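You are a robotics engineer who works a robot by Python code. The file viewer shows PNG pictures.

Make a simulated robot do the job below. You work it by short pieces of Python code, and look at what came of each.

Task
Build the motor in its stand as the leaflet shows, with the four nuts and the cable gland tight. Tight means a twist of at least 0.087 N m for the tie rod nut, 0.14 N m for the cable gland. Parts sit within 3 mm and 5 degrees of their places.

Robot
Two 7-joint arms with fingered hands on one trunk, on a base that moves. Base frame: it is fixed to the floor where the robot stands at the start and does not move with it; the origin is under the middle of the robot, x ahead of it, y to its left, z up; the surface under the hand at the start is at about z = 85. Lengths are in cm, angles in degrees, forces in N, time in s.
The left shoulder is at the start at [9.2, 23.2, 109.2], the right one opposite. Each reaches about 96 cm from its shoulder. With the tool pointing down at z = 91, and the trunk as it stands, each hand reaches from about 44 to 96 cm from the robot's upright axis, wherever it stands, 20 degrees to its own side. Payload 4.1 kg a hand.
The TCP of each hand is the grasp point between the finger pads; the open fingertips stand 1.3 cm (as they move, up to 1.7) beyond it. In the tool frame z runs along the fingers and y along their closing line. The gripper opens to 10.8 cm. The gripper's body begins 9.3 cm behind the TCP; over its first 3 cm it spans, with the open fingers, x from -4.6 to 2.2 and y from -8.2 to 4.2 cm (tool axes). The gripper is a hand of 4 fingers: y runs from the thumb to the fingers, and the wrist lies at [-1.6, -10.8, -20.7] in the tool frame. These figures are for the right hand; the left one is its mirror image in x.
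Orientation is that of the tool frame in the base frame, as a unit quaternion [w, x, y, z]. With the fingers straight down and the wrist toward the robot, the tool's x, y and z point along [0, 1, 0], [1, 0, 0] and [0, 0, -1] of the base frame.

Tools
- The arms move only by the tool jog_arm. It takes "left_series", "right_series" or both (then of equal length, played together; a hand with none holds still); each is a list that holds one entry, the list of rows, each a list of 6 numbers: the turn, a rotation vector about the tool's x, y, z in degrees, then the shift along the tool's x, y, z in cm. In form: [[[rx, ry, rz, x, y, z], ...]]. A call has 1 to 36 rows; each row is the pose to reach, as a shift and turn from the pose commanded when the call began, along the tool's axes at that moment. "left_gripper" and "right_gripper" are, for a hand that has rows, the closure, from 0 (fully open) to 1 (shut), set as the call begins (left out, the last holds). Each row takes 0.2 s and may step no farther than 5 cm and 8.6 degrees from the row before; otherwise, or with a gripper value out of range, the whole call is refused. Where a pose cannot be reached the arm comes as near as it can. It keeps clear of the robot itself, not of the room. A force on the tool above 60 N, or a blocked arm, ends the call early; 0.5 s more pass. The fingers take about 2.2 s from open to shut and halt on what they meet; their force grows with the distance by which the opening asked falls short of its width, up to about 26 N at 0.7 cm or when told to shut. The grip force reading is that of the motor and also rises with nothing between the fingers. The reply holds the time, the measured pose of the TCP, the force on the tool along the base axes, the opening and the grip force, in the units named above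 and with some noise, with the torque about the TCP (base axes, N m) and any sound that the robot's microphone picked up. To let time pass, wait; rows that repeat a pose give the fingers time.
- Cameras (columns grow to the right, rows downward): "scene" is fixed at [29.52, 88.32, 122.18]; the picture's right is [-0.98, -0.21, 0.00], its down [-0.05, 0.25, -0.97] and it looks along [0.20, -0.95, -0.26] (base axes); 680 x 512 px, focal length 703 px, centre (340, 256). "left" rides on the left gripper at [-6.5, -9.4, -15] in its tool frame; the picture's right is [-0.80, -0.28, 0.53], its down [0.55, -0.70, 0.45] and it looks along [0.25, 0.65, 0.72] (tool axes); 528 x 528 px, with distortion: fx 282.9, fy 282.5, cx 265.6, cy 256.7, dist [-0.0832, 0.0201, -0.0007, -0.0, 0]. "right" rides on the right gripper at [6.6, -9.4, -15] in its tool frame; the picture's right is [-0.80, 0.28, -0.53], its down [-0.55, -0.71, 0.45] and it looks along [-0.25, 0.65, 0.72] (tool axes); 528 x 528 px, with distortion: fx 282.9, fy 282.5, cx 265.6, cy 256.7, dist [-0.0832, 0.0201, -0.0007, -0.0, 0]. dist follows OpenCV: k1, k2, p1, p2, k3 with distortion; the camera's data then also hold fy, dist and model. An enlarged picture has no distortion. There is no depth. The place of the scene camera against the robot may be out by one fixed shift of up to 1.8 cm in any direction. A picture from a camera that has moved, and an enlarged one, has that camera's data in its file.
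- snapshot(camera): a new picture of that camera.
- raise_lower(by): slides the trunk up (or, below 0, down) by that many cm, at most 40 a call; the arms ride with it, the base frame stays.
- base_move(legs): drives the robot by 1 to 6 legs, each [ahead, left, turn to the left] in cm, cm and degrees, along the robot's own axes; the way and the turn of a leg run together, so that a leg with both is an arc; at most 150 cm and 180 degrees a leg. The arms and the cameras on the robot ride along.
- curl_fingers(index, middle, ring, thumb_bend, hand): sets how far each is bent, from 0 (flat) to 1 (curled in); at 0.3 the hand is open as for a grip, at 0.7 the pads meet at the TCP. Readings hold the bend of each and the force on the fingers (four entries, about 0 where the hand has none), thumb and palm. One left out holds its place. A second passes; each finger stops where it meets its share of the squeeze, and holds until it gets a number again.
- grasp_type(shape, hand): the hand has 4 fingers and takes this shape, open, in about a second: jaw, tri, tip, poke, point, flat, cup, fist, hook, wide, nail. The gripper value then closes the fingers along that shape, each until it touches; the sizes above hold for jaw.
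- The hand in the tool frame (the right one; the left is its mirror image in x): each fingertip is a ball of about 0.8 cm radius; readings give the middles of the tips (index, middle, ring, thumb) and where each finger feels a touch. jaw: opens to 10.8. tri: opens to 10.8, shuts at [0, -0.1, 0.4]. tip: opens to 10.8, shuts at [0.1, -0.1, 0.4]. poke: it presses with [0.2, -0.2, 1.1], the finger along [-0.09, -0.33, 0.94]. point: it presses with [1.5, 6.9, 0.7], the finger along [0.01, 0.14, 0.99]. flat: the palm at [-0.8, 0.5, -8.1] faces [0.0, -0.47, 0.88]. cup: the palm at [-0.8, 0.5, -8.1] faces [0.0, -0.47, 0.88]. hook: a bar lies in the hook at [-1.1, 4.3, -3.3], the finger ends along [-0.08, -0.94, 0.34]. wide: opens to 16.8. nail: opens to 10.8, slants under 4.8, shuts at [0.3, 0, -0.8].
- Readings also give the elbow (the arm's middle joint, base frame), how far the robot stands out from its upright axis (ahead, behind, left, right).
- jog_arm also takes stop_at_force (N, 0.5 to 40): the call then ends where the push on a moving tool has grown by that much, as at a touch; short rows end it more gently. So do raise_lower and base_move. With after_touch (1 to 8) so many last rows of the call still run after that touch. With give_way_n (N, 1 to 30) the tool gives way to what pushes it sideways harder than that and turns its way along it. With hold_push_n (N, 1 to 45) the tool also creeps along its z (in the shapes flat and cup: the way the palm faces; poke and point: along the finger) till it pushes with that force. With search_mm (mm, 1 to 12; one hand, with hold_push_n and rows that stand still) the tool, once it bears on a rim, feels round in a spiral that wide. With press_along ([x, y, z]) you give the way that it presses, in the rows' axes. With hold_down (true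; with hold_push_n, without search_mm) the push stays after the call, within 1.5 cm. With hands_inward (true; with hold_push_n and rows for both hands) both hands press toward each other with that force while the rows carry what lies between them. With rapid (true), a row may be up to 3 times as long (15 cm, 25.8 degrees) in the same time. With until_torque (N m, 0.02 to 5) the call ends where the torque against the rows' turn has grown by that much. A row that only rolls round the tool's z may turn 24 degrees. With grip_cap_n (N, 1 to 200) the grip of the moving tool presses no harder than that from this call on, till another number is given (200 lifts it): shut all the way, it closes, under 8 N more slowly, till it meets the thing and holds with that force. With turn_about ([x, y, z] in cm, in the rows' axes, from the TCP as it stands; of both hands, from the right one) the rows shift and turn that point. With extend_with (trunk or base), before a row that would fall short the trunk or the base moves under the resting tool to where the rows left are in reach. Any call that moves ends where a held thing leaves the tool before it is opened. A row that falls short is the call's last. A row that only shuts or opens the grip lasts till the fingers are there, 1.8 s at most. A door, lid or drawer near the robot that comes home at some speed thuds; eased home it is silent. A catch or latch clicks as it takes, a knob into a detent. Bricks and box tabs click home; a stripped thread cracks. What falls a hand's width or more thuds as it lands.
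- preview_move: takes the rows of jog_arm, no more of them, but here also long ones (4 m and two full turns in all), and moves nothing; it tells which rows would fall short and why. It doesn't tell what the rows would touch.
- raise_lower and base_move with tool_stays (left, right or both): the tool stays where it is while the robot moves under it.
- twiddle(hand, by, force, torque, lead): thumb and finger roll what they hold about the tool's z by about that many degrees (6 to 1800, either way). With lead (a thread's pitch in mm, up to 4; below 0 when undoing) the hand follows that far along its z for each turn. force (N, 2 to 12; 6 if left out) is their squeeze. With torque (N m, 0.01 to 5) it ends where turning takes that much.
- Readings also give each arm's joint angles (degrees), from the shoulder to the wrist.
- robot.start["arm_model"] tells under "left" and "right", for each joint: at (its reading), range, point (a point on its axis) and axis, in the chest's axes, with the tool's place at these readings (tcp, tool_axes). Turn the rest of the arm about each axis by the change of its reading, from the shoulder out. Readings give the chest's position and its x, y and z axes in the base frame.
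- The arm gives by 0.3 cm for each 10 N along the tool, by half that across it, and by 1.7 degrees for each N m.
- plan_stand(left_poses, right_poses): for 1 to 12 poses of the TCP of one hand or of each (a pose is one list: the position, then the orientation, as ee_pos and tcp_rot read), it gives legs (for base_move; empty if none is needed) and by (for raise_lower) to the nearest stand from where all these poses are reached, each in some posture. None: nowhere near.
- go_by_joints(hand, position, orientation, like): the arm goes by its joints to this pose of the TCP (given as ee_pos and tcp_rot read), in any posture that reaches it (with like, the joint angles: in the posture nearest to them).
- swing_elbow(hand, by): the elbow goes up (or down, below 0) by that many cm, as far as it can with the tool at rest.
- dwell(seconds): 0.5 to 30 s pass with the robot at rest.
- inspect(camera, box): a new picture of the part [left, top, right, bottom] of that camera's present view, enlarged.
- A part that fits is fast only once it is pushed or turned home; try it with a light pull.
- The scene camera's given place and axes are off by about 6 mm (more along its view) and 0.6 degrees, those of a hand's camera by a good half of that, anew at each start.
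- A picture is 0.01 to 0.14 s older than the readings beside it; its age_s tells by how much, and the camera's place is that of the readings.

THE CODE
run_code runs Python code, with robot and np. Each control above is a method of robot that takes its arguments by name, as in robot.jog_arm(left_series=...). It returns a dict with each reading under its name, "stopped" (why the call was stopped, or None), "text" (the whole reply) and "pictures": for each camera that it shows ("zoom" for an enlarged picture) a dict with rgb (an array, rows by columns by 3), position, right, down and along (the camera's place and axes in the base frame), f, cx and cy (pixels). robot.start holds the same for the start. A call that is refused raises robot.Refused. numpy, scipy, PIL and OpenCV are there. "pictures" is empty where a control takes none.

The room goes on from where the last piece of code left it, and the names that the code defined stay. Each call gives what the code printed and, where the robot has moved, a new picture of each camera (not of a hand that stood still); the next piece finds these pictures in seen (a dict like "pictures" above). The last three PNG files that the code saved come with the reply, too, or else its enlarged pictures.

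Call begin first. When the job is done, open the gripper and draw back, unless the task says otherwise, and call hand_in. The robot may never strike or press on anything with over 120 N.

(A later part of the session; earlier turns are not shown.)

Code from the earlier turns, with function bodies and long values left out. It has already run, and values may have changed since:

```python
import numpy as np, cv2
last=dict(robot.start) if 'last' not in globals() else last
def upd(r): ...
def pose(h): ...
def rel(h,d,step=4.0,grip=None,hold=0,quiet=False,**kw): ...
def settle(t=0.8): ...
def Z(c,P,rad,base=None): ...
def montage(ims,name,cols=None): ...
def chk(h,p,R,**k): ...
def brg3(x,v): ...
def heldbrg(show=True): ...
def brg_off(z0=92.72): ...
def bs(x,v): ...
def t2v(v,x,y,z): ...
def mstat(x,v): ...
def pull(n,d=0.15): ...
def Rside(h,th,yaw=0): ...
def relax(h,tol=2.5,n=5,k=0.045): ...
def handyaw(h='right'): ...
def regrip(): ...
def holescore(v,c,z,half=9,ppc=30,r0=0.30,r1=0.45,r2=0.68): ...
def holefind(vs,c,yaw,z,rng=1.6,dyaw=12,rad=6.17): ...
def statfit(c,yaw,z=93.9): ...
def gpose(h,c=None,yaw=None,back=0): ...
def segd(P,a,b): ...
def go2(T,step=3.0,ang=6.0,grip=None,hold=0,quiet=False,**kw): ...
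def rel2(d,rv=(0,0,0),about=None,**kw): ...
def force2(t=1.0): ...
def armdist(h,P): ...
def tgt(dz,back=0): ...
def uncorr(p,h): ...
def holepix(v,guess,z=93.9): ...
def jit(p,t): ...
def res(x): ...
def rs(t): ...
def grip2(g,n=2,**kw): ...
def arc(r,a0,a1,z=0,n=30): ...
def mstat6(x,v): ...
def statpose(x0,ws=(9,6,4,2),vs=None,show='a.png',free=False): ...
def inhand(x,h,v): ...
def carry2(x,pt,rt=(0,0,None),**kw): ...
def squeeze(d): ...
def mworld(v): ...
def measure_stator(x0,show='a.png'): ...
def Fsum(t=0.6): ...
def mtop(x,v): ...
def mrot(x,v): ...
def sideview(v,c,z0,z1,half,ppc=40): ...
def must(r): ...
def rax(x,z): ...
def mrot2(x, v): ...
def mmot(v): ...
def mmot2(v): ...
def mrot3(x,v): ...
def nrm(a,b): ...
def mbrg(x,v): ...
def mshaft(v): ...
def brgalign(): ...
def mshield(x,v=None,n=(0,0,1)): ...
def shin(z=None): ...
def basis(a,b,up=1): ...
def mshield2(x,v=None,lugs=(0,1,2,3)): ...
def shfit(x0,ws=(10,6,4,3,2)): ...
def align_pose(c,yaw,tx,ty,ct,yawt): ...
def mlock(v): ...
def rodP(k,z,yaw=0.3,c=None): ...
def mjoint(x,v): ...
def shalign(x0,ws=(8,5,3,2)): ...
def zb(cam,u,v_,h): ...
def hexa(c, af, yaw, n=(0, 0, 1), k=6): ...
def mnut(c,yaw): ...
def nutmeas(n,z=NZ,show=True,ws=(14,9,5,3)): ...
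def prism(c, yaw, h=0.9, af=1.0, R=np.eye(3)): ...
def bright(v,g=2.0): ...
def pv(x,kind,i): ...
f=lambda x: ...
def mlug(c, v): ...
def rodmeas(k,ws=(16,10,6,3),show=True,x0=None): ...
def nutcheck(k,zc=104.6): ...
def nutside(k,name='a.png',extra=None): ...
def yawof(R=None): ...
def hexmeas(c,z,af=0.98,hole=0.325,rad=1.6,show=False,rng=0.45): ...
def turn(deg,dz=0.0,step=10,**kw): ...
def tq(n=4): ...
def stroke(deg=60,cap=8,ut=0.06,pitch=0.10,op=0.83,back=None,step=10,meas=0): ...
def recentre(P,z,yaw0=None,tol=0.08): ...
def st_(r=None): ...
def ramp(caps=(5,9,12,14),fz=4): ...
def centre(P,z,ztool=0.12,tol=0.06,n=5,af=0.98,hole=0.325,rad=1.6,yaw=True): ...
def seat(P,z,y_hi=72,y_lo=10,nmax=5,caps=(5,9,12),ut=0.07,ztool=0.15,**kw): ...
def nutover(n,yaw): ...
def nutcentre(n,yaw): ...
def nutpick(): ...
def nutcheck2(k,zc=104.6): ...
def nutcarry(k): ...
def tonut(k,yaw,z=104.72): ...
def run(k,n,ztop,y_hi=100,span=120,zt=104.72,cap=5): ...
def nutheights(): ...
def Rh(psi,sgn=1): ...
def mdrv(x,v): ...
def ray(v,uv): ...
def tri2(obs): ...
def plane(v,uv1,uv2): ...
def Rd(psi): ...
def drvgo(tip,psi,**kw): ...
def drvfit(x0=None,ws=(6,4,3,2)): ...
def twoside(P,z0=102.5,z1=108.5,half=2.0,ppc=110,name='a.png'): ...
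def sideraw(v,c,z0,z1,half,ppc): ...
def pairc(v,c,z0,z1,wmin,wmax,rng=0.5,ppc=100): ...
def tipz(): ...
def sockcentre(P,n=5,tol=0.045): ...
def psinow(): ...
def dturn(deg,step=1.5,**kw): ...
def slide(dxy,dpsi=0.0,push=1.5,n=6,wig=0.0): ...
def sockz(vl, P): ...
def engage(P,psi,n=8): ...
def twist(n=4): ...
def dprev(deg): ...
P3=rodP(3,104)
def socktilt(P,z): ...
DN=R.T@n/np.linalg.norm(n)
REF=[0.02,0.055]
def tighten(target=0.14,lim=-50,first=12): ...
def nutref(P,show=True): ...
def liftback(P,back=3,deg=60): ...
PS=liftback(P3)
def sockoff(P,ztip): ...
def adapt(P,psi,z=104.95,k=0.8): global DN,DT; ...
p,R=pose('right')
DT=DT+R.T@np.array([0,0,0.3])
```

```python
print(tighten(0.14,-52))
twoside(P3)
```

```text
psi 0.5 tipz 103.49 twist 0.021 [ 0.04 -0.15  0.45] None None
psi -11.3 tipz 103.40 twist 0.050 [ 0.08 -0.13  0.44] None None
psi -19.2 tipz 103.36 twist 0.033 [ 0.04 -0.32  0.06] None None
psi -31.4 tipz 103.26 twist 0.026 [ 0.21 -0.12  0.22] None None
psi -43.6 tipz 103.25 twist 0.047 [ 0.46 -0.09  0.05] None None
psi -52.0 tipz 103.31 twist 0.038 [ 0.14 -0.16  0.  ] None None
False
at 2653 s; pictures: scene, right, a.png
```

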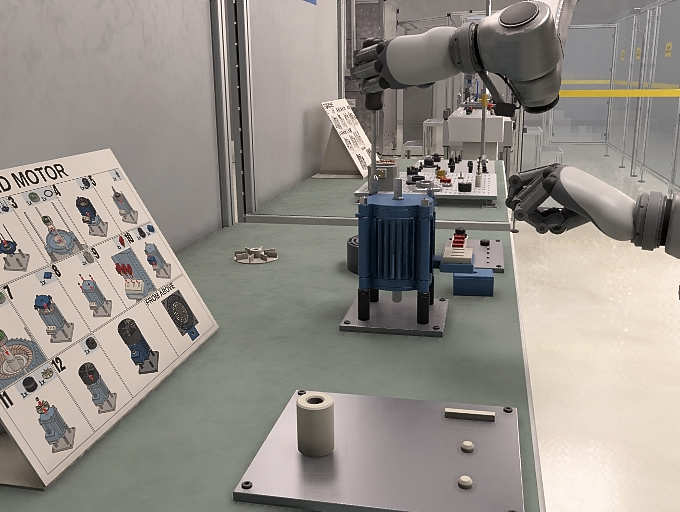

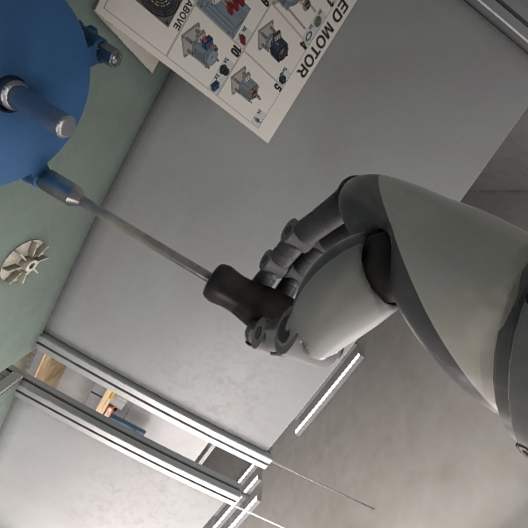

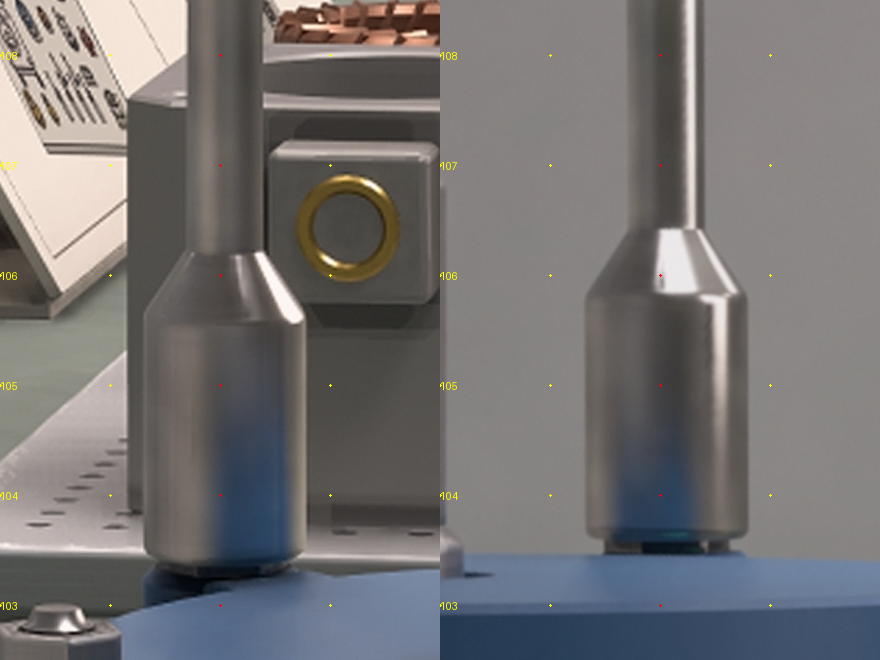

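```python
PS=liftback(P3); print(PS)
adapt(P3,PS); print(sockcentre(P3,tol=0.06)); twoside(P3,name='b.png')
print(engage(P3,PS,n=7), tipz(), psinow())
```

```text
unloaded -49.18227399278136 -0.0006187890073575583
None 104.89921684533051
[(np.float64(-0.24), 1.17), (np.float64(0.07), 1.09)]
10.817726007218639
scene -0.04-0.03 left 0.01-0.07 (1.09) [0.07 0.04] tipz 105.22
DT [16.81  1.04  2.97] [-0.99 -0.06 -0.14]
scene -0.01-0.03 left -0.14-0.06 (1.10) [0.   0.22] tipz 105.22
scene -0.02-0.03 left 0.04-0.06 (1.10) [0.05 0.01] tipz 105.09
True
scene -0.02-0.03 left 0.04-0.06 (1.10) [0.05 0.01] tipz 105.09
   psi 10.8 tipz 104.45 [-1.2, 0.5, -1.3] None
scene 0.03-0.03 left 0.03-0.08 (1.09) [-0.01  0.06] tipz 104.60
   psi 10.9 tipz 104.24 [0.3, -0.4, -1.1] None
scene 0.05-0.03 left 0.07-0.07 (1.10) [-0.02  0.01] tipz 104.39
   psi 10.7 tipz 104.00 [0.3, 1.0, -0.8] None
scene 0.00-0.03 left 0.09-0.07 (1.10) [ 0.04 -0.03] tipz 104.15
   psi 10.9 tipz 103.71 [-0.6, 0.5, -1.3] None
scene 0.02-0.03 left 0.09-0.07 (0.00) [ 0.01 -0.02] tipz 103.86
True 103.70906352609839 10.917556762192035
at 2672 s; pictures: scene, right, b.png, a.png
```

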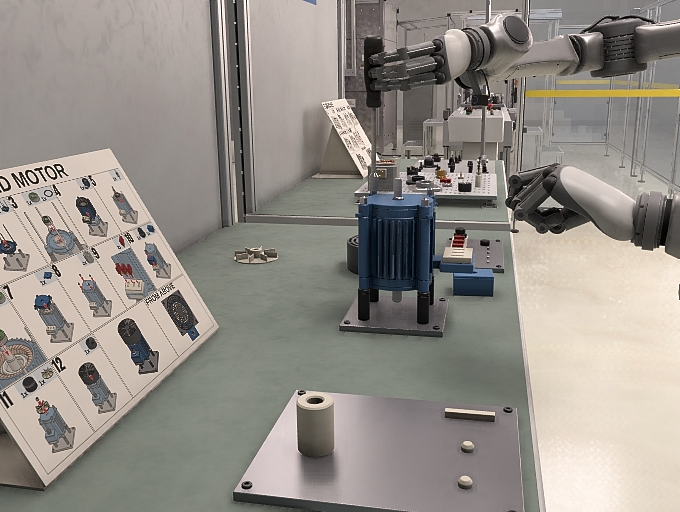

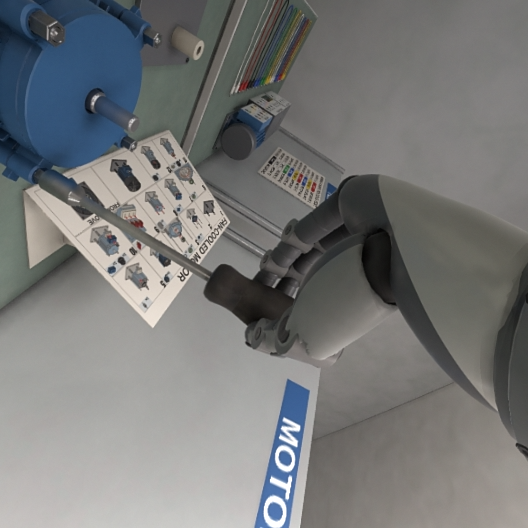

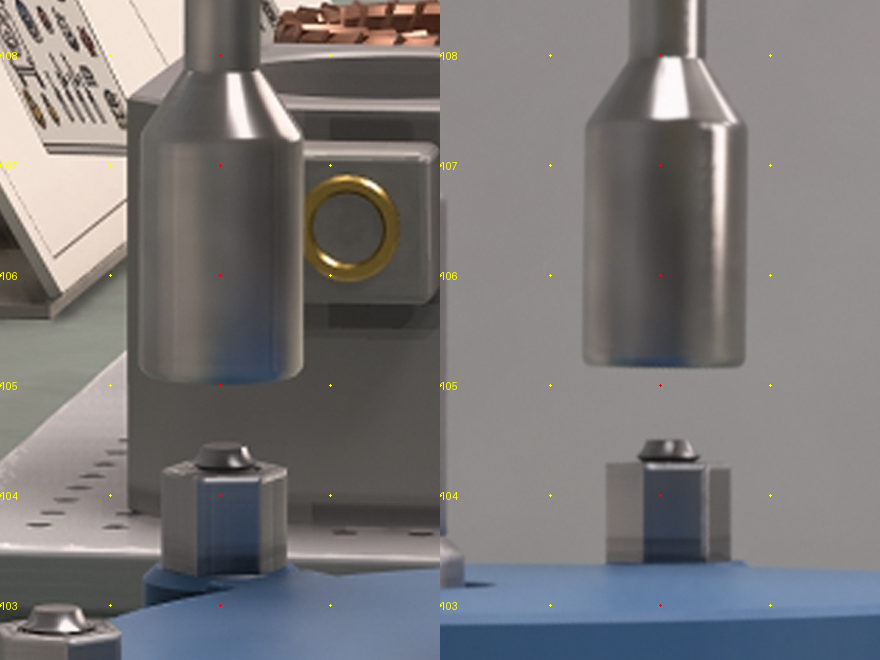

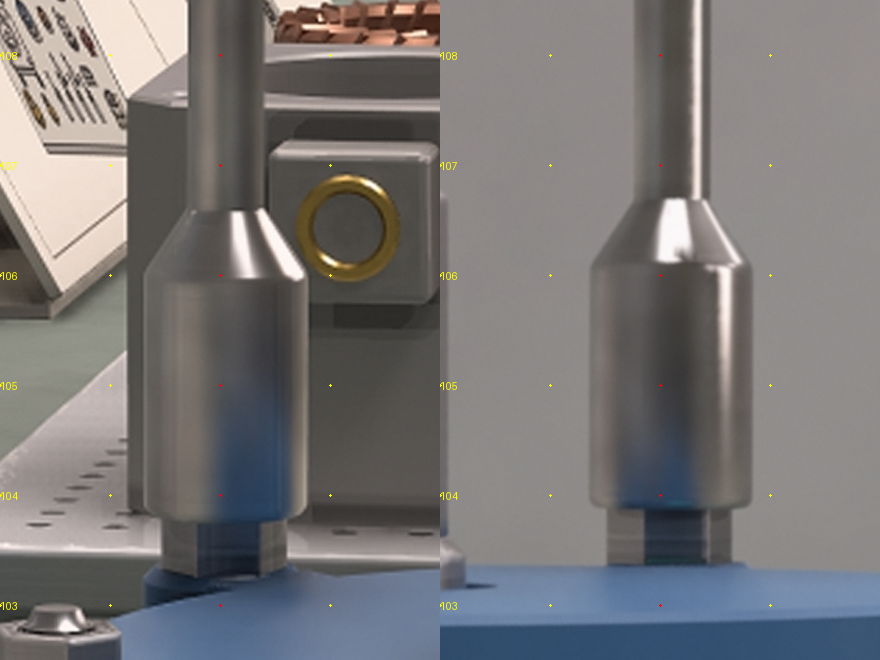

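```python
slide([0,0],push=1.5,n=6); print(tipz())
print(tighten(0.14,-52))
twoside(P3)
```

```text
103.35979096025325
psi -1.3 tipz 103.13 twist 0.056 [0.4  0.38 0.36] None None
psi -8.9 tipz 103.04 twist 0.155 [1.   0.77 0.8 ] None None
  mean 0.13577881821904533
True
at 2689 s; pictures: scene, right, a.png
```

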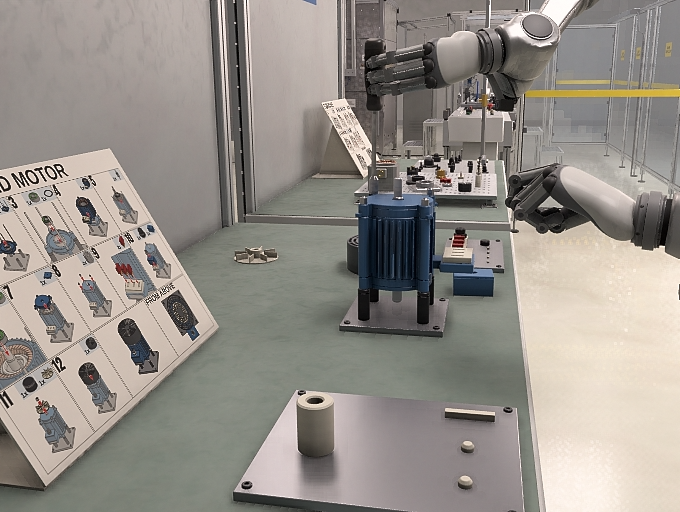

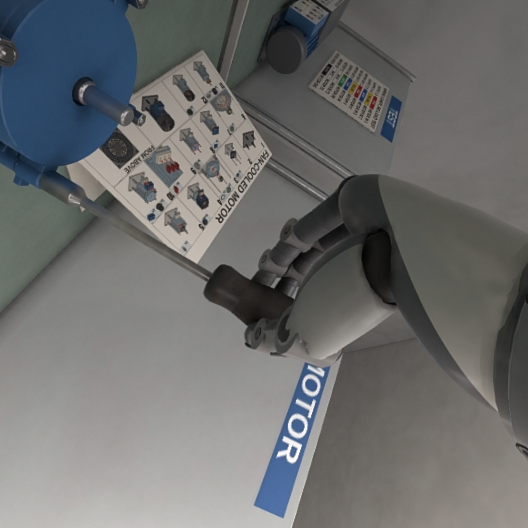

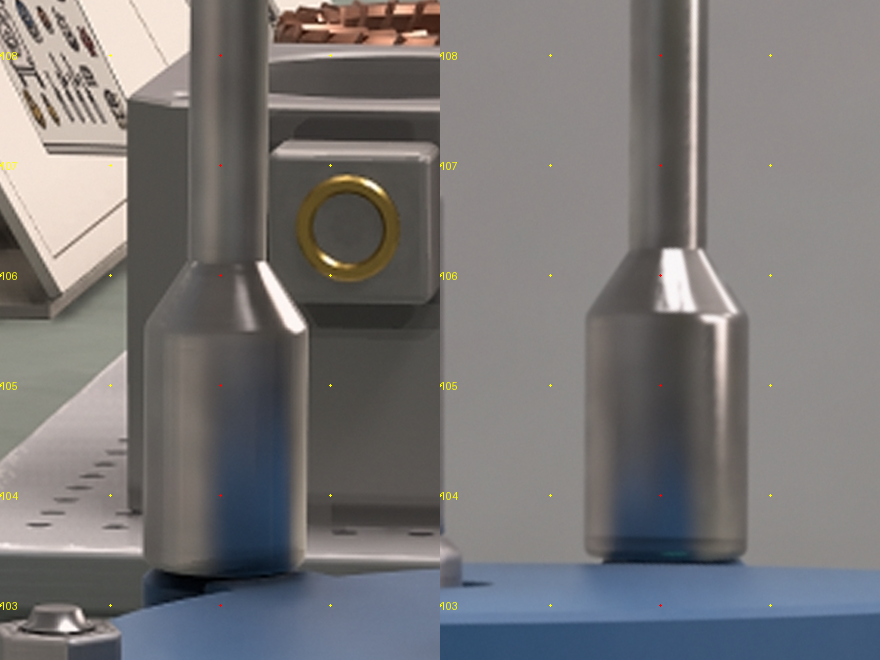

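```python
dturn(2,step=1.0); t,F,T=twist(12); print(psinow(),t,F)
def unload():
    for i in range(5):
        dturn(-2,step=1.0); t,F,T=twist(4); print('  back',round(psinow(),1),round(t,3),F)
        if t<0.03: break
    r=rel('right',[0,0,1.7],step=0.2,stop_at_force=6,quiet=True); print(r['stopped'],tipz())
unload(); settle(0.5); sockoff(P3,tipz()+0.15)
```

```text
-11.238239867720887 0.14466870026715553 [ 0.69  0.57 -0.27]
  back -9.6 0.095 [ 0.3  -0.42  0.64]
  back -7.7 0.013 [ 0.13 -0.12  2.78]
None 104.822937981762
scene 0.10-0.04 left 0.04-0.04 (1.10) [-0.07  0.03] tipz 104.95
at 2705 s; pictures: scene, right, a.png
```

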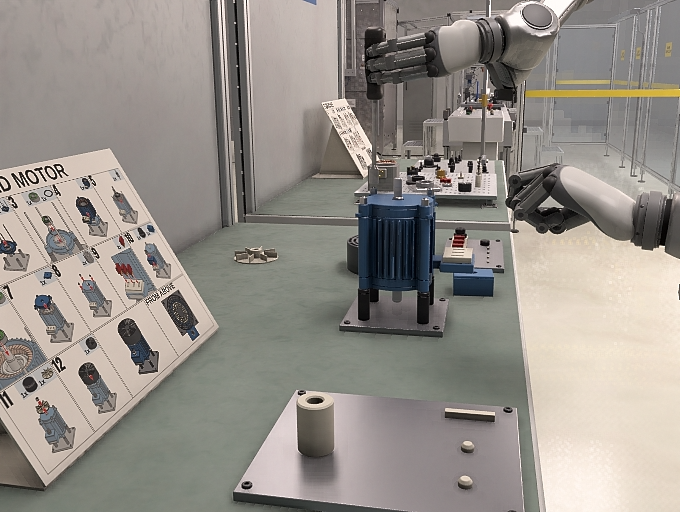

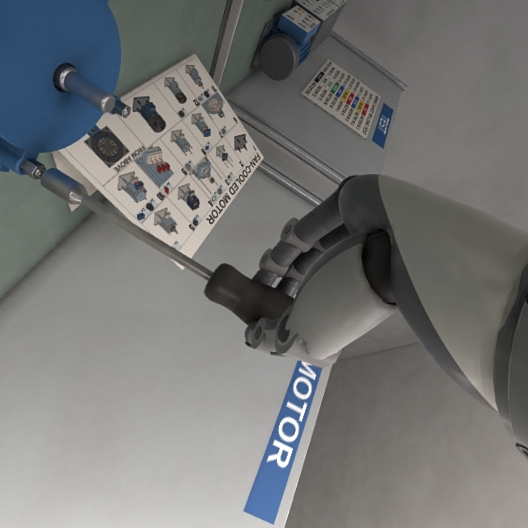

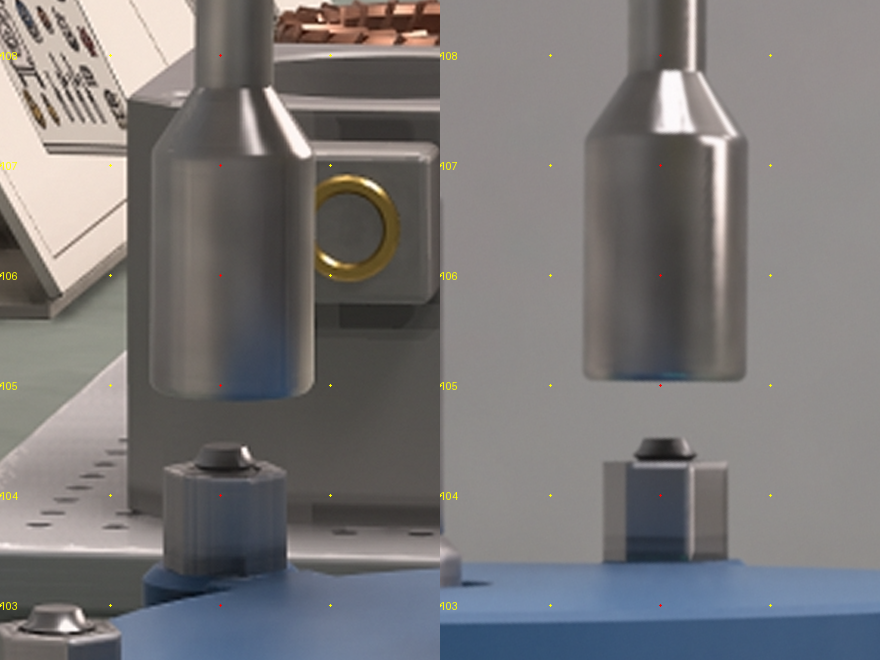

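```python
P0=rodP(0,104); P2=rodP(2,104)
drvgo([P3[0],P3[1],107.5],psinow(),step=1.0,quiet=True)
drvgo([P0[0],P0[1],107.5],50,step=1.0,ang=4,quiet=True)
drvgo([P0[0],P0[1],105.1],50,step=0.5,stop_at_force=5); settle(0.6)
adapt(P0,50,k=0.5); sockoff(P0,tipz()+0.15)
vl=Z('left',P0,3); print(vl['position'])
```

```text
right p [ 46.55  -8.99 122.15] z [ 0.64  0.75 -0.14] y [-0.77  0.64 -0.06] F [0.0, 0.5, -1.2] T [0.01, 0.0, -0.03] w 1.77 gf 17.6 ff [8.4, 7.6, 3.5, 0.1, 19.3, 0.0] stop: None
scene -0.02-0.02 left 0.19-0.00 (0.99) [ 0.08 -0.21] tipz 105.34
DT [16.81  1.02  2.99] [-0.99 -0.06 -0.14]
scene -0.08-0.02 left -0.04--0.02 (0.99) [ 0.11 -0.  ] tipz 105.13
[  7.71  -0.86 104.92]
at 2714 s; pictures: scene, right, a.png
```

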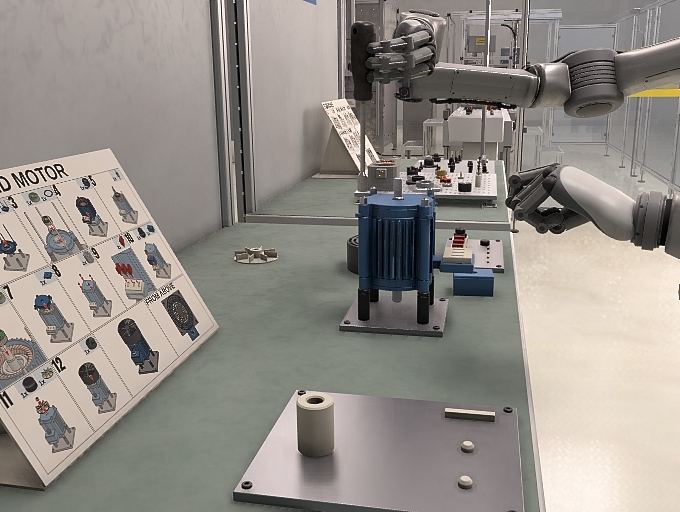

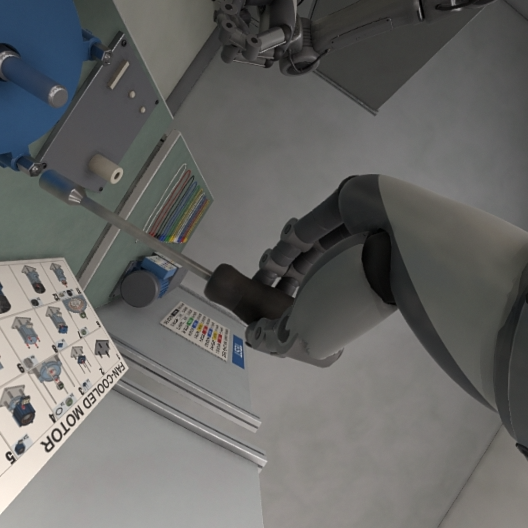

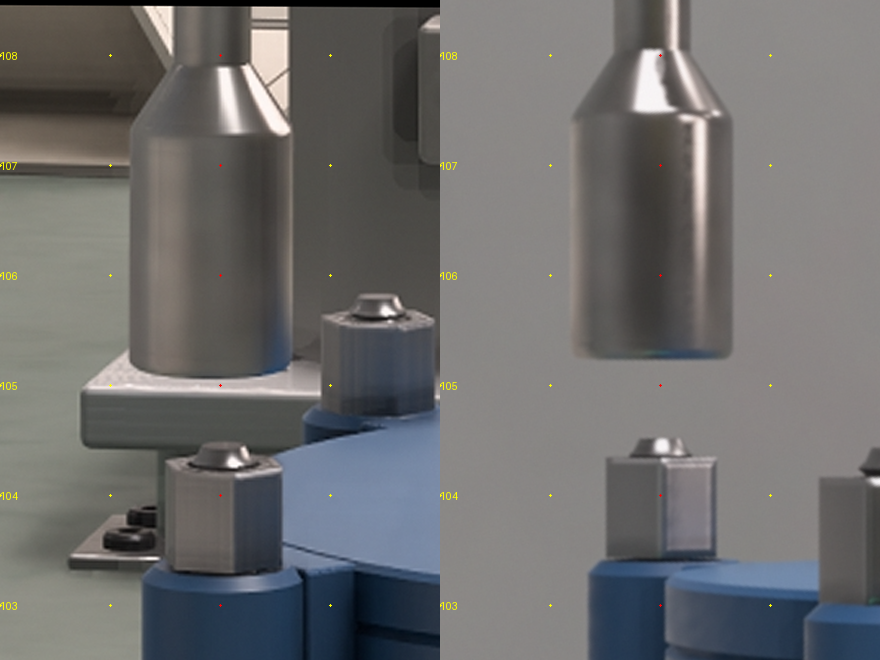

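```python
r=settle(0.5)
for k in ['right_gripper_width','right_grip_force','right_bend','right_finger forces','right_fingertips','right_touch']: print(k,r[k])
p,R=pose('right'); 
v1=Z('scene',p+[0,0,0],8); v2=Z('right',p+[0,0,-1],7); v3=Z('left',p,8)
montage([v1['rgb'],v2['rgb'],v3['rgb']],'b.png',3)
```

```text
right_gripper_width 1.77
right_grip_force 17.7
right_bend [0.64, 0.64, 0.64, 0.61]
right_finger forces [8.6, 7.9, 2.8, 0.0, 19.1, 0.0]
right_fingertips [[1.0, 1.47, 0.48], [-0.9, 1.64, 0.37], [-2.66, 1.64, 0.09], [-0.1, -2.07, 0.26]]
right_touch [[0.91, 1.39, 0.38], [-0.79, 1.5, 0.46], [-2.64, 1.39, 0.07], [-0.16, -1.58, 0.25]]
at 2715 s; pictures: scene, b.png
```

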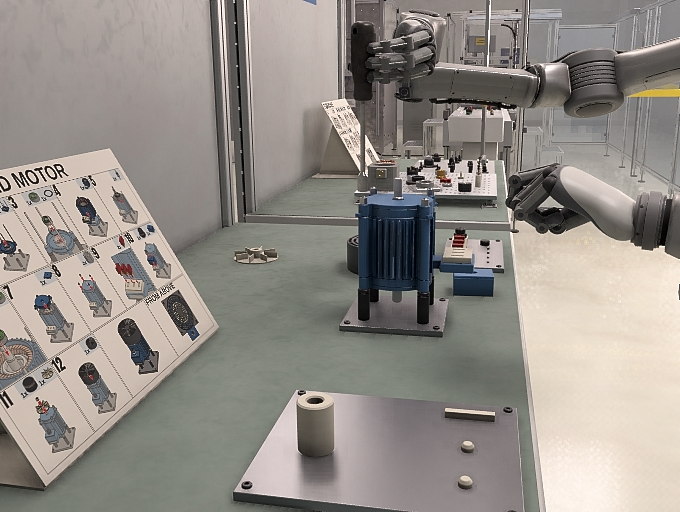

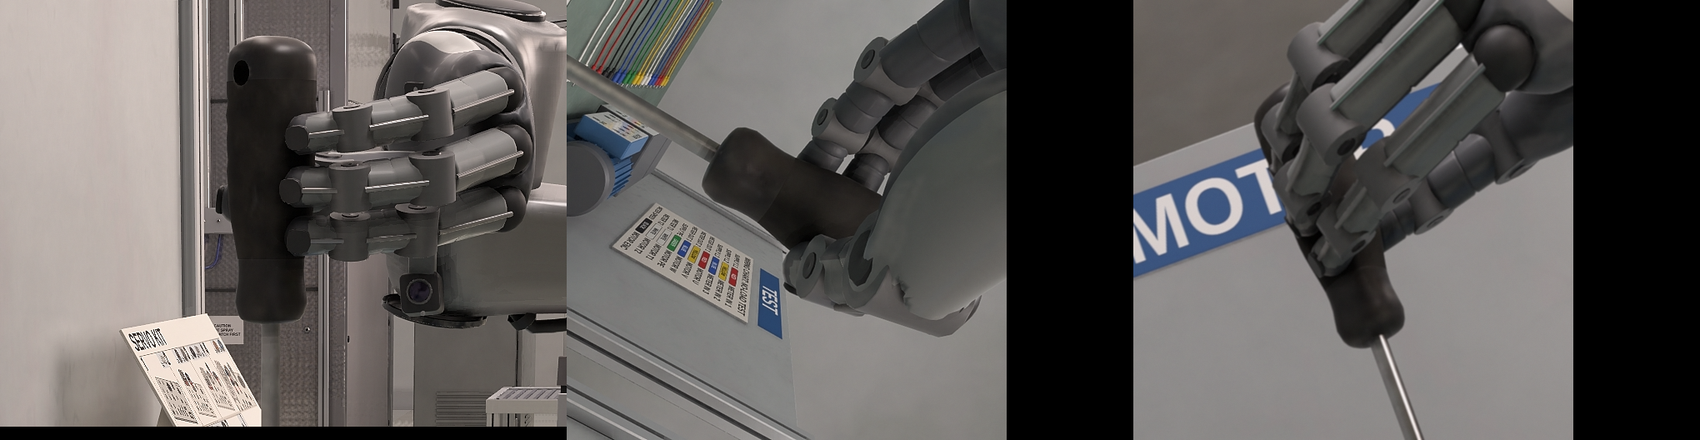

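```python
print(sockcentre(P0,tol=0.06))
print(engage(P0,48,n=8), tipz(), psinow())
```

```text
scene -0.08-0.02 left -0.04--0.02 (0.99) [ 0.11 -0.  ] tipz 105.13
scene -0.05-0.02 left -0.09-0.00 (0.99) [0.06 0.08] tipz 105.08
scene 0.08-0.02 left -0.09--0.02 (0.99) [-0.08  0.09] tipz 105.09
scene 0.06-0.02 left 0.00--0.02 (0.99) [-0.03 -0.01] tipz 104.99
True
scene 0.06-0.02 left 0.00--0.02 (0.99) [-0.03 -0.01] tipz 104.99
   psi 48.2 tipz 104.66 [0.1, 0.5, -1.3] None
scene 0.05-0.02 left 0.07--0.04 (0.99) [-0.01 -0.11] tipz 104.81
   psi 48.0 tipz 104.28 [-0.5, -0.4, -1.8] None
scene 0.03-0.02 left -0.04--0.01 (0.99) [-0.02  0.03] tipz 104.43
   psi 48.2 tipz 103.99 [0.2, -0.1, 2.8] None
scene -0.03-0.02 left -0.05--0.04 (0.99) [0.05 0.  ] tipz 104.14
   psi 47.8 tipz 104.06 [-0.4, -0.3, 0.5] None
scene 0.04-0.02 left -0.08--0.04 (0.99) [-0.03  0.05] tipz 104.21
   psi 48.3 tipz 103.96 [-0.3, 0.0, -2.0] None
scene 0.07-0.02 left 0.04--0.04 (0.99) [-0.03 -0.08] tipz 104.11
   psi 47.9 tipz 103.60 [0.4, 0.5, -1.1] None
scene 0.02-0.02 left -0.03--0.04 (0.00) [ 0.01 -0.01] tipz 103.75
True 103.59739632795385 47.88002564999247
at 2728 s; pictures: scene, right, a.png
```

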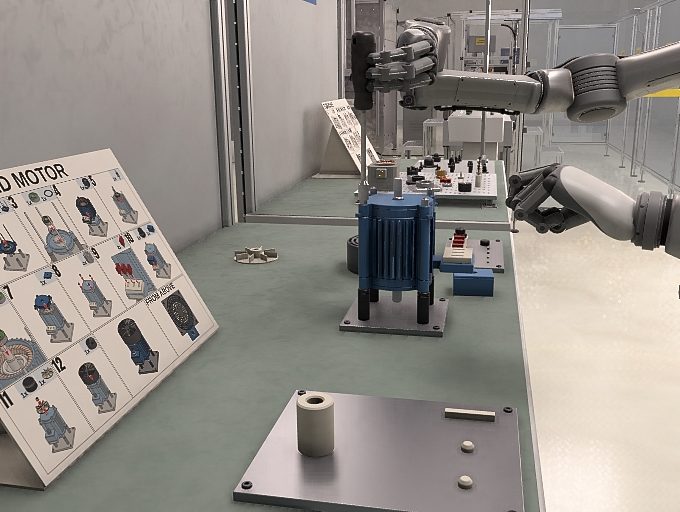

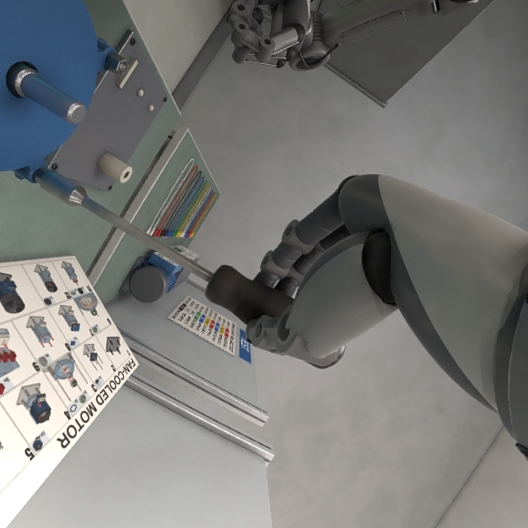

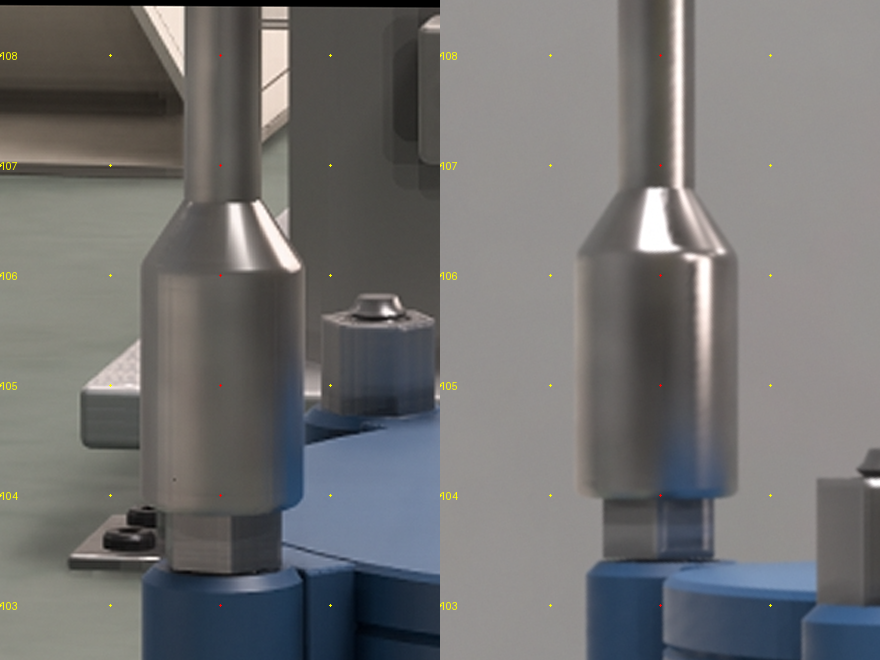

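```python
slide([0,0],push=1.5,n=7); print(tipz())
def tighten(target=0.14,lim=-50,first=10):
    t=0
    while psinow()>lim+2:
        st=first if t<0.06 else (6 if t<0.10 else 3.5)
        st=min(st,psinow()-lim)
        r=dturn(st,step=1.5,hold_push_n=1.2); t,F,T=twist(4)
        print('psi %.1f tipz %.2f twist %.3f'%(psinow(),tipz(),t),F,r['stopped'],r.get('sound'),r['right_gripper_width'])
        if r['stopped']: break
        if t>target-0.015:
            t,F,T=twist(12); print('  mean',t)
            if t>target-0.005: return True
    return False
print(tighten(0.14,-52))
twoside(P0)
```

```text
103.33843687135496
psi 37.7 tipz 103.00 twist 0.001 [-0.27  0.61  2.83] None None 1.75
psi 27.5 tipz 103.01 twist 0.020 [-0.06  0.46  0.93] None None 1.76
psi 17.7 tipz 102.94 twist -0.003 [0.06 0.54 0.76] None None 1.78
psi 7.4 tipz 102.89 twist 0.010 [0.35 0.39 1.28] None None 1.77
psi -2.5 tipz 102.94 twist -0.003 [0.31 0.04 0.21] None None 1.77
psi -12.6 tipz 102.94 twist 0.006 [ 0.15  0.27 -0.64] None None 1.77
psi -22.3 tipz 102.91 twist -0.001 [0.3  0.14 0.26] None None 1.76
psi -32.7 tipz 102.90 twist -0.002 [0.54 0.47 0.36] None None 1.76
psi -42.2 tipz 103.00 twist 0.010 [0.34 0.18 0.4 ] None None 1.76
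psi -52.3 tipz 102.93 twist 0.013 [0.59 0.36 1.06] None None 1.8
False
at 2770 s; pictures: scene, right, a.png
```

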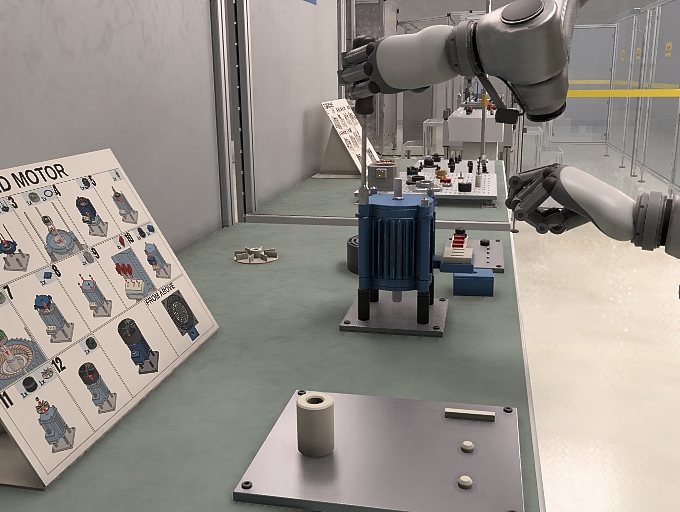

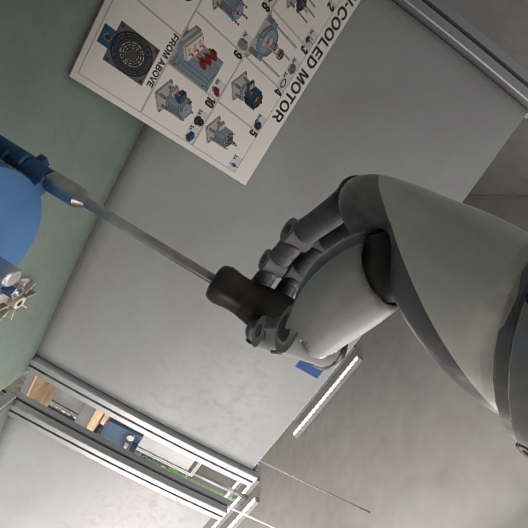

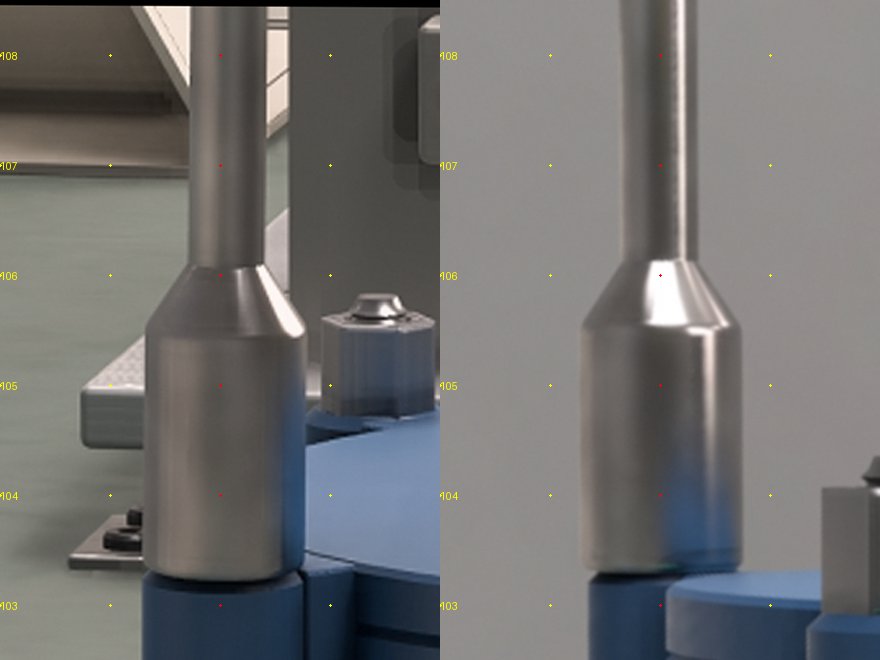

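```python
p,R=pose('right'); DT=DT+R.T@np.array([0,0,0.25]); print(DT,tipz())
for ps in (60,70,80):
    R=Rd(ps); chk('right',np.array([P0[0],P0[1],104])-R@DT,R)
print(last['right_joint angles'])
print([ (j['range']) for j in robot.start['arm_model']['right']['joints']] if 'joints' in robot.start['arm_model']['right'] else robot.start['arm_model']['right'])
```

```text
[16.56  1.01  2.96] 103.1813997215973
chk [ 46.55  -8.87 120.84] q [ 75.  38. -74.  49.  -8.  71.  -5.] e0.00 m44 minz 117.0 elbow [ 14. -44. 125.]
chk [ 46.64  -8.9  120.84] q [  83.   28. -100.   27.   15.   93.  -14.] e0.00 m22 minz 117.0 elbow [ 16. -37. 127.]
chk [ 46.74  -8.92 120.84] q [  89.   21. -147.   19.   57.  107.  -21.] e1.92 m0 minz 117.0 elbow [ 17. -33. 128.]
[102.7, 21.1, -109.2, 89.8, 26.2, -89.6, 37.1]
{'at': [-6.51, 89.67, 53.32, 121.71, 96.09, -97.99, 30.47], 'range': [[-66.0, 170.0], [-23.0, 147.0], [-147.0, 147.0], [2.0, 144.0], [-164.0, 164.0], [-115.0, 115.0], [-172.0, 172.0]], 'point': [[6.64, -16.32, 0.09], [6.39, -23.68, 0.12], [6.0, -35.16, 0.1], [7.22, -62.02, 2.37], [14.53, -59.41, 10.2], [30.51, -53.7, 26.28], [33.84, -53.72, 21.9]], 'axis': [[-0.001, -0.9547, 0.2977], [-0.9939, 0.0337, 0.1049], [-0.0341, -0.9994, -0.0018], [-0.7346, 0.0238, 0.6781], [0.5945, 0.5045, 0.6262], [0.4032, -0.8608, 0.3107], [0.6064, -0.003, -0.7951]], 'slides': [False, False, False, False, False, False, False], 'tcp': [41.45, -52.16, 5.64], 'tool_axes': [[0.0001, 1.0, -0.0037], [1.0, 0.0, 0.0058], [0.0058, -0.0037, -1.0]]}
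at 2770 s; pictures: none, as the robot has not moved
```

```python
PS=liftback(P0,back=2,deg=120); print(PS,psinow())
adapt(P0,PS,k=0.4); print(sockcentre(P0,tol=0.06)); twoside(P0,name='b.png')
print(engage(P0,PS,n=7), tipz(), psinow())
```

```text
unloaded -50.21070098099937 0.0010514317296597998
None 104.93103199043671
[(np.float64(0.015), 1.12), (np.float64(0.0), 1.11)]
69.78929901900062 69.37882188104234
scene -0.15-0.02 left -0.33-0.00 (1.11) [0.11 0.31] tipz 105.09
DT [16.55  1.15  2.99] [-0.99 -0.07 -0.14]
scene -0.07-0.02 left -0.03-0.03 (1.10) [0.08 0.04] tipz 105.14
scene 0.08-0.02 left -0.02-0.03 (1.10) [-0.07  0.06] tipz 105.16
scene 0.08-0.02 left -0.09-0.03 (1.10) [-0.09  0.13] tipz 105.16
scene -0.06-0.02 left 0.15-0.03 (1.10) [ 0.11 -0.15] tipz 105.11
scene 0.01-0.02 left 0.03-0.03 (1.10) [ 0.01 -0.01] tipz 105.12
True
scene 0.01-0.02 left 0.03-0.03 (1.10) [ 0.01 -0.01] tipz 105.12
   psi 71.9 tipz 104.92 [0.3, -0.2, -1.8] None
scene -0.32-0.02 left -0.05--0.01 (1.11) [ 0.35 -0.03] tipz 105.07
   psi 71.9 tipz 104.87 [-0.2, -0.4, -1.5] None
scene -0.22-0.02 left -0.03--0.05 (1.11) [ 0.25 -0.07] tipz 105.02
   psi 71.9 tipz 104.84 [0.1, 0.4, -0.8] None
scene -0.23-0.02 left 0.11-0.10 (1.11) [ 0.26 -0.06] tipz 104.99
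   psi 71.9 tipz 104.84 [-0.2, -0.5, -0.1] None
scene -0.23-0.02 left 0.10-0.09 (1.10) [ 0.26 -0.05] tipz 104.99
   psi 71.9 tipz 104.84 [-0.2, -0.3, -0.1] None
scene -0.23-0.02 left 0.11-0.09 (1.10) [ 0.26 -0.06] tipz 104.99
   psi 71.9 tipz 104.84 [0.3, 0.5, -1.0] None
scene -0.23-0.02 left 0.11-0.09 (1.10) [ 0.26 -0.06] tipz 104.99
   psi 71.9 tipz 104.84 [-0.7, -0.4, -1.2] None
False 104.83527570082605 71.88792450480035
at 2795 s; pictures: scene, right, b.png, a.png
```

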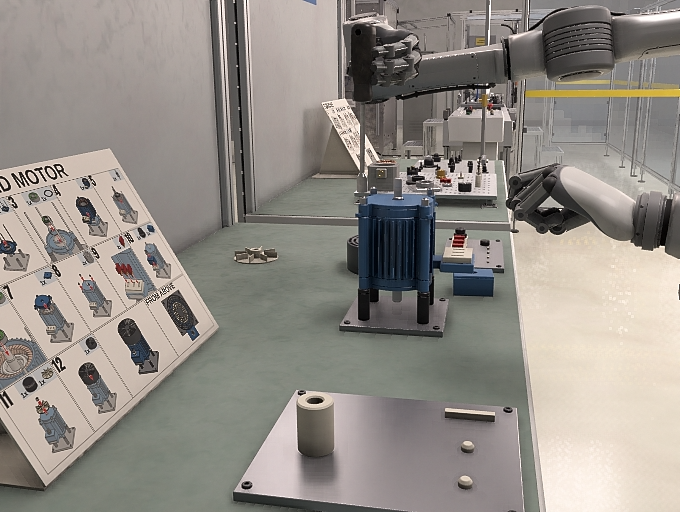

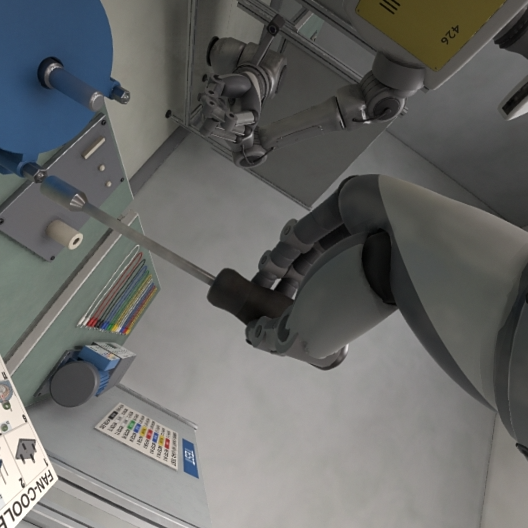

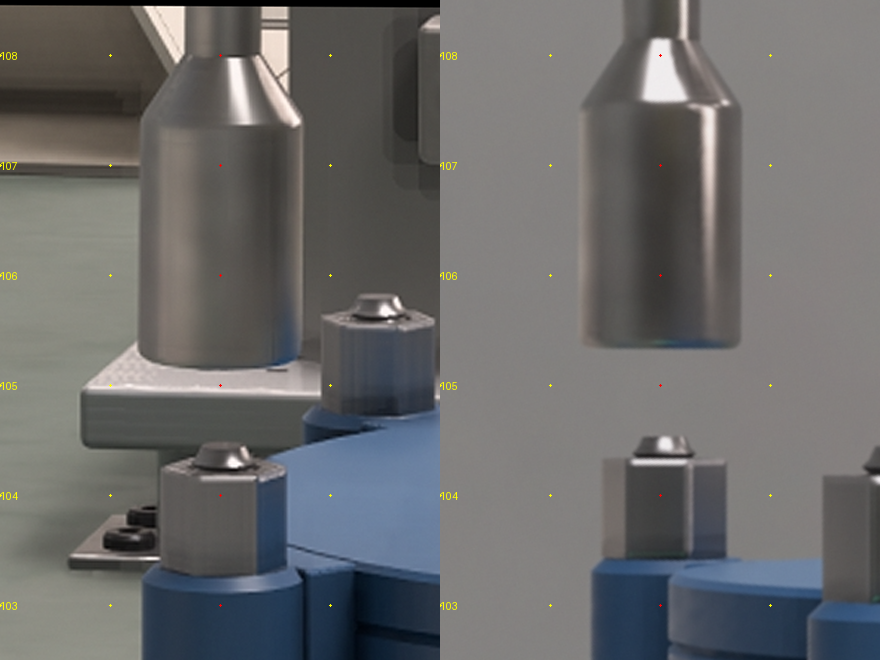

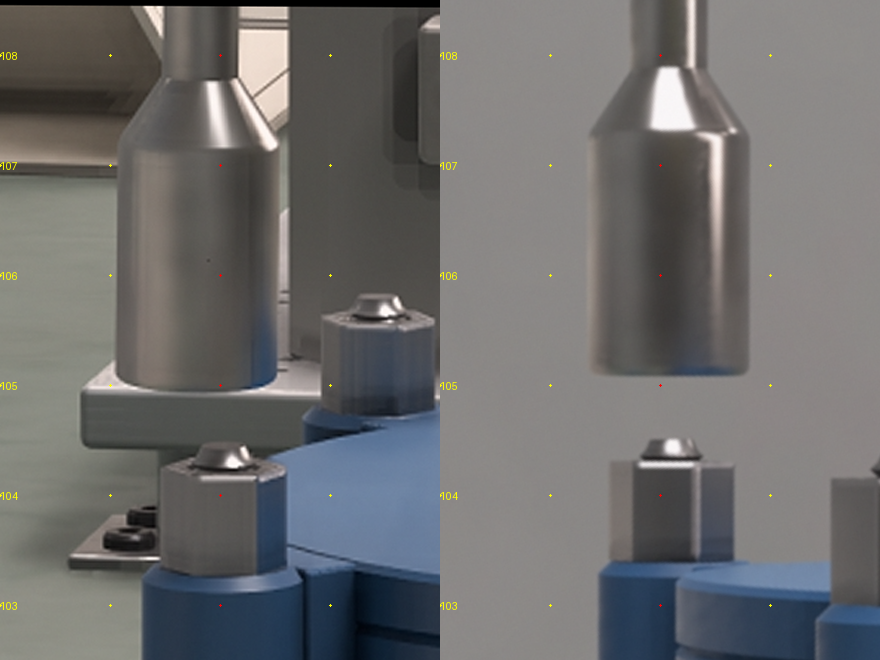

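```python
print(last['text'])
```

```text
clock: 2795.1
left_ee_pos: [26.62, 0.81, 102.62]
left_tcp_rot: [0.429, 0.661, 0.582, 0.201]
left_wrist_force: [0.3, 0.5, 0.1]
left_torque: [0.02, 0.0, -0.01]
left_gripper_width: 0.0
left_grip_force: 0.0
left_shape: fist
left_bend: [0.78, 1.0, 1.0, 1.0]
left_finger forces: [0.0, 0.0, 0.0, 0.0, 0.0, 0.0]
left_fingertips: [[-0.81, 0.59, -2.07], [1.11, -0.79, -6.17], [2.69, -1.04, -6.81], [-0.99, 2.43, -3.55]]
left_joint angles: [28.2, 47.1, -68.9, 120.2, -54.8, -61.6, 112.3]
left_elbow: [-5.97, 40.22, 104.79]
right_ee_pos: [46.49, -8.93, 121.68]
right_tcp_rot: [0.541, -0.464, 0.598, 0.366]
right_wrist_force: [-0.7, -0.4, -1.2]
right_torque: [0.0, 0.01, 0.03]
right_gripper_width: 1.71
right_grip_force: 17.8
right_shape: jaw
right_bend: [0.66, 0.65, 0.65, 0.61]
right_finger forces: [7.7, 6.5, 2.8, 0.0, 16.6, 0.0]
right_fingertips: [[1.05, 1.35, 0.37], [-0.9, 1.48, 0.38], [-2.62, 1.52, -0.04], [-0.14, -2.01, 0.26]]
right_touch: [[0.92, 1.2, 0.47], [-0.76, 1.26, 0.47], [-2.69, 1.28, 0.0], [-0.1, -1.68, 0.3]]
right_joint angles: [81.5, 18.2, -61.4, 5.3, -23.2, 106.0, -7.7]
right_elbow: [16.12, -30.78, 125.37]
right hand out of reach, approached as far as the arm can: row 1 (row 1: joint 4 at its end (1 is at the shoulder); short by 0.1 cm and 3.0 degrees)
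right joints allow a turn about the tool's z of: [20.0, 0.0]
trunk travel left (down, up): [-79.3, 14.7]
robot x, y, heading: [-31.43, -8.37, -0.1]
stands out: [86.5, 28.9, 55.8, 31.4]
chest position: [-30.43, -8.14, 128.3]
chest axes: [[1.0, 0.0018, -0.0047], [-0.0018, 1.0, -0.0006], [0.0047, 0.0006, 1.0]]
stops so far: 1, the hardest at 72 N
at 2795 s; pictures: none, as the robot has not moved
```

```python
drvgo([P0[0],P0[1],105.6],40,step=0.5,ang=4)
drvgo([P0[0],P0[1],108.0],30,step=0.5,ang=4)
print(last['right_joint angles'])
r=upd(robot.base_move(legs=[[4,0,0]])); print(r['robot x, y, heading'],r['stopped'],r['left_ee_pos'])
drvgo([P0[0],P0[1],107.5],PS,step=1.0,ang=4)
print(last['right_joint angles'])
drvgo([P0[0],P0[1],105.1],PS,step=0.5,stop_at_force=5); settle(0.6)
print(sockcentre(P0,tol=0.06))
```

```text
right p [ 46.01  -8.62 122.46] z [ 0.76  0.63 -0.15] y [-0.64  0.76 -0.07] F [-0.3, -0.3, 0.2] T [0.0, -0.01, -0.02] w 1.57 gf 17.6 ff [7.4, 6.3, 2.9, 0.1, 17.2, 0.1] stop: None
right p [ 46.29  -8.83 124.9 ] z [ 0.86  0.49 -0.14] y [-0.5   0.86 -0.06] F [-1.1, 0.5, 0.0] T [0.01, -0.01, 0.02] w 1.51 gf 17.9 ff [6.8, 6.6, 3.1, 0.0, 17.5, 0.0] stop: None
[60.5, 40.3, -42.1, 78.1, -61.1, 35.0, 41.3]
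[-27.3, -8.0, 0.3] None [30.41, 0.71, 102.73]
right p [ 46.77  -8.77 124.32] z [ 0.35  0.93 -0.14] y [-0.94  0.34 -0.06] F [0.1, 0.2, 0.0] T [-0.03, 0.04, 0.02] w 1.52 gf 17.9 ff [6.7, 6.9, 2.7, 0.1, 16.9, 0.0] stop: None
[69.7, 29.5, -40.7, 43.3, -39.5, 88.3, 8.7]
right p [ 46.5   -9.02 121.91] z [ 0.35  0.92 -0.14] y [-0.94  0.35 -0.07] F [0.2, -0.7, -0.8] T [-0.03, 0.02, 0.01] w 1.52 gf 17.7 ff [6.6, 6.9, 2.6, 0.0, 16.7, 0.0] stop: None
scene -0.08-0.02 left 0.39-0.09 (1.09) [ 0.16 -0.34] tipz 105.23
scene -0.16-0.02 left 0.06-0.09 (1.09) [ 0.18 -0.01] tipz 105.24
scene -0.13-0.02 left 0.06-0.08 (1.10) [ 0.15 -0.01] tipz 105.20
scene -0.09-0.02 left 0.08-0.09 (1.09) [ 0.11 -0.01] tipz 105.18
scene -0.09-0.02 left 0.17-0.08 (1.10) [ 0.13 -0.11] tipz 105.27
False
at 2812 s; pictures: scene, right, left, a.png
```

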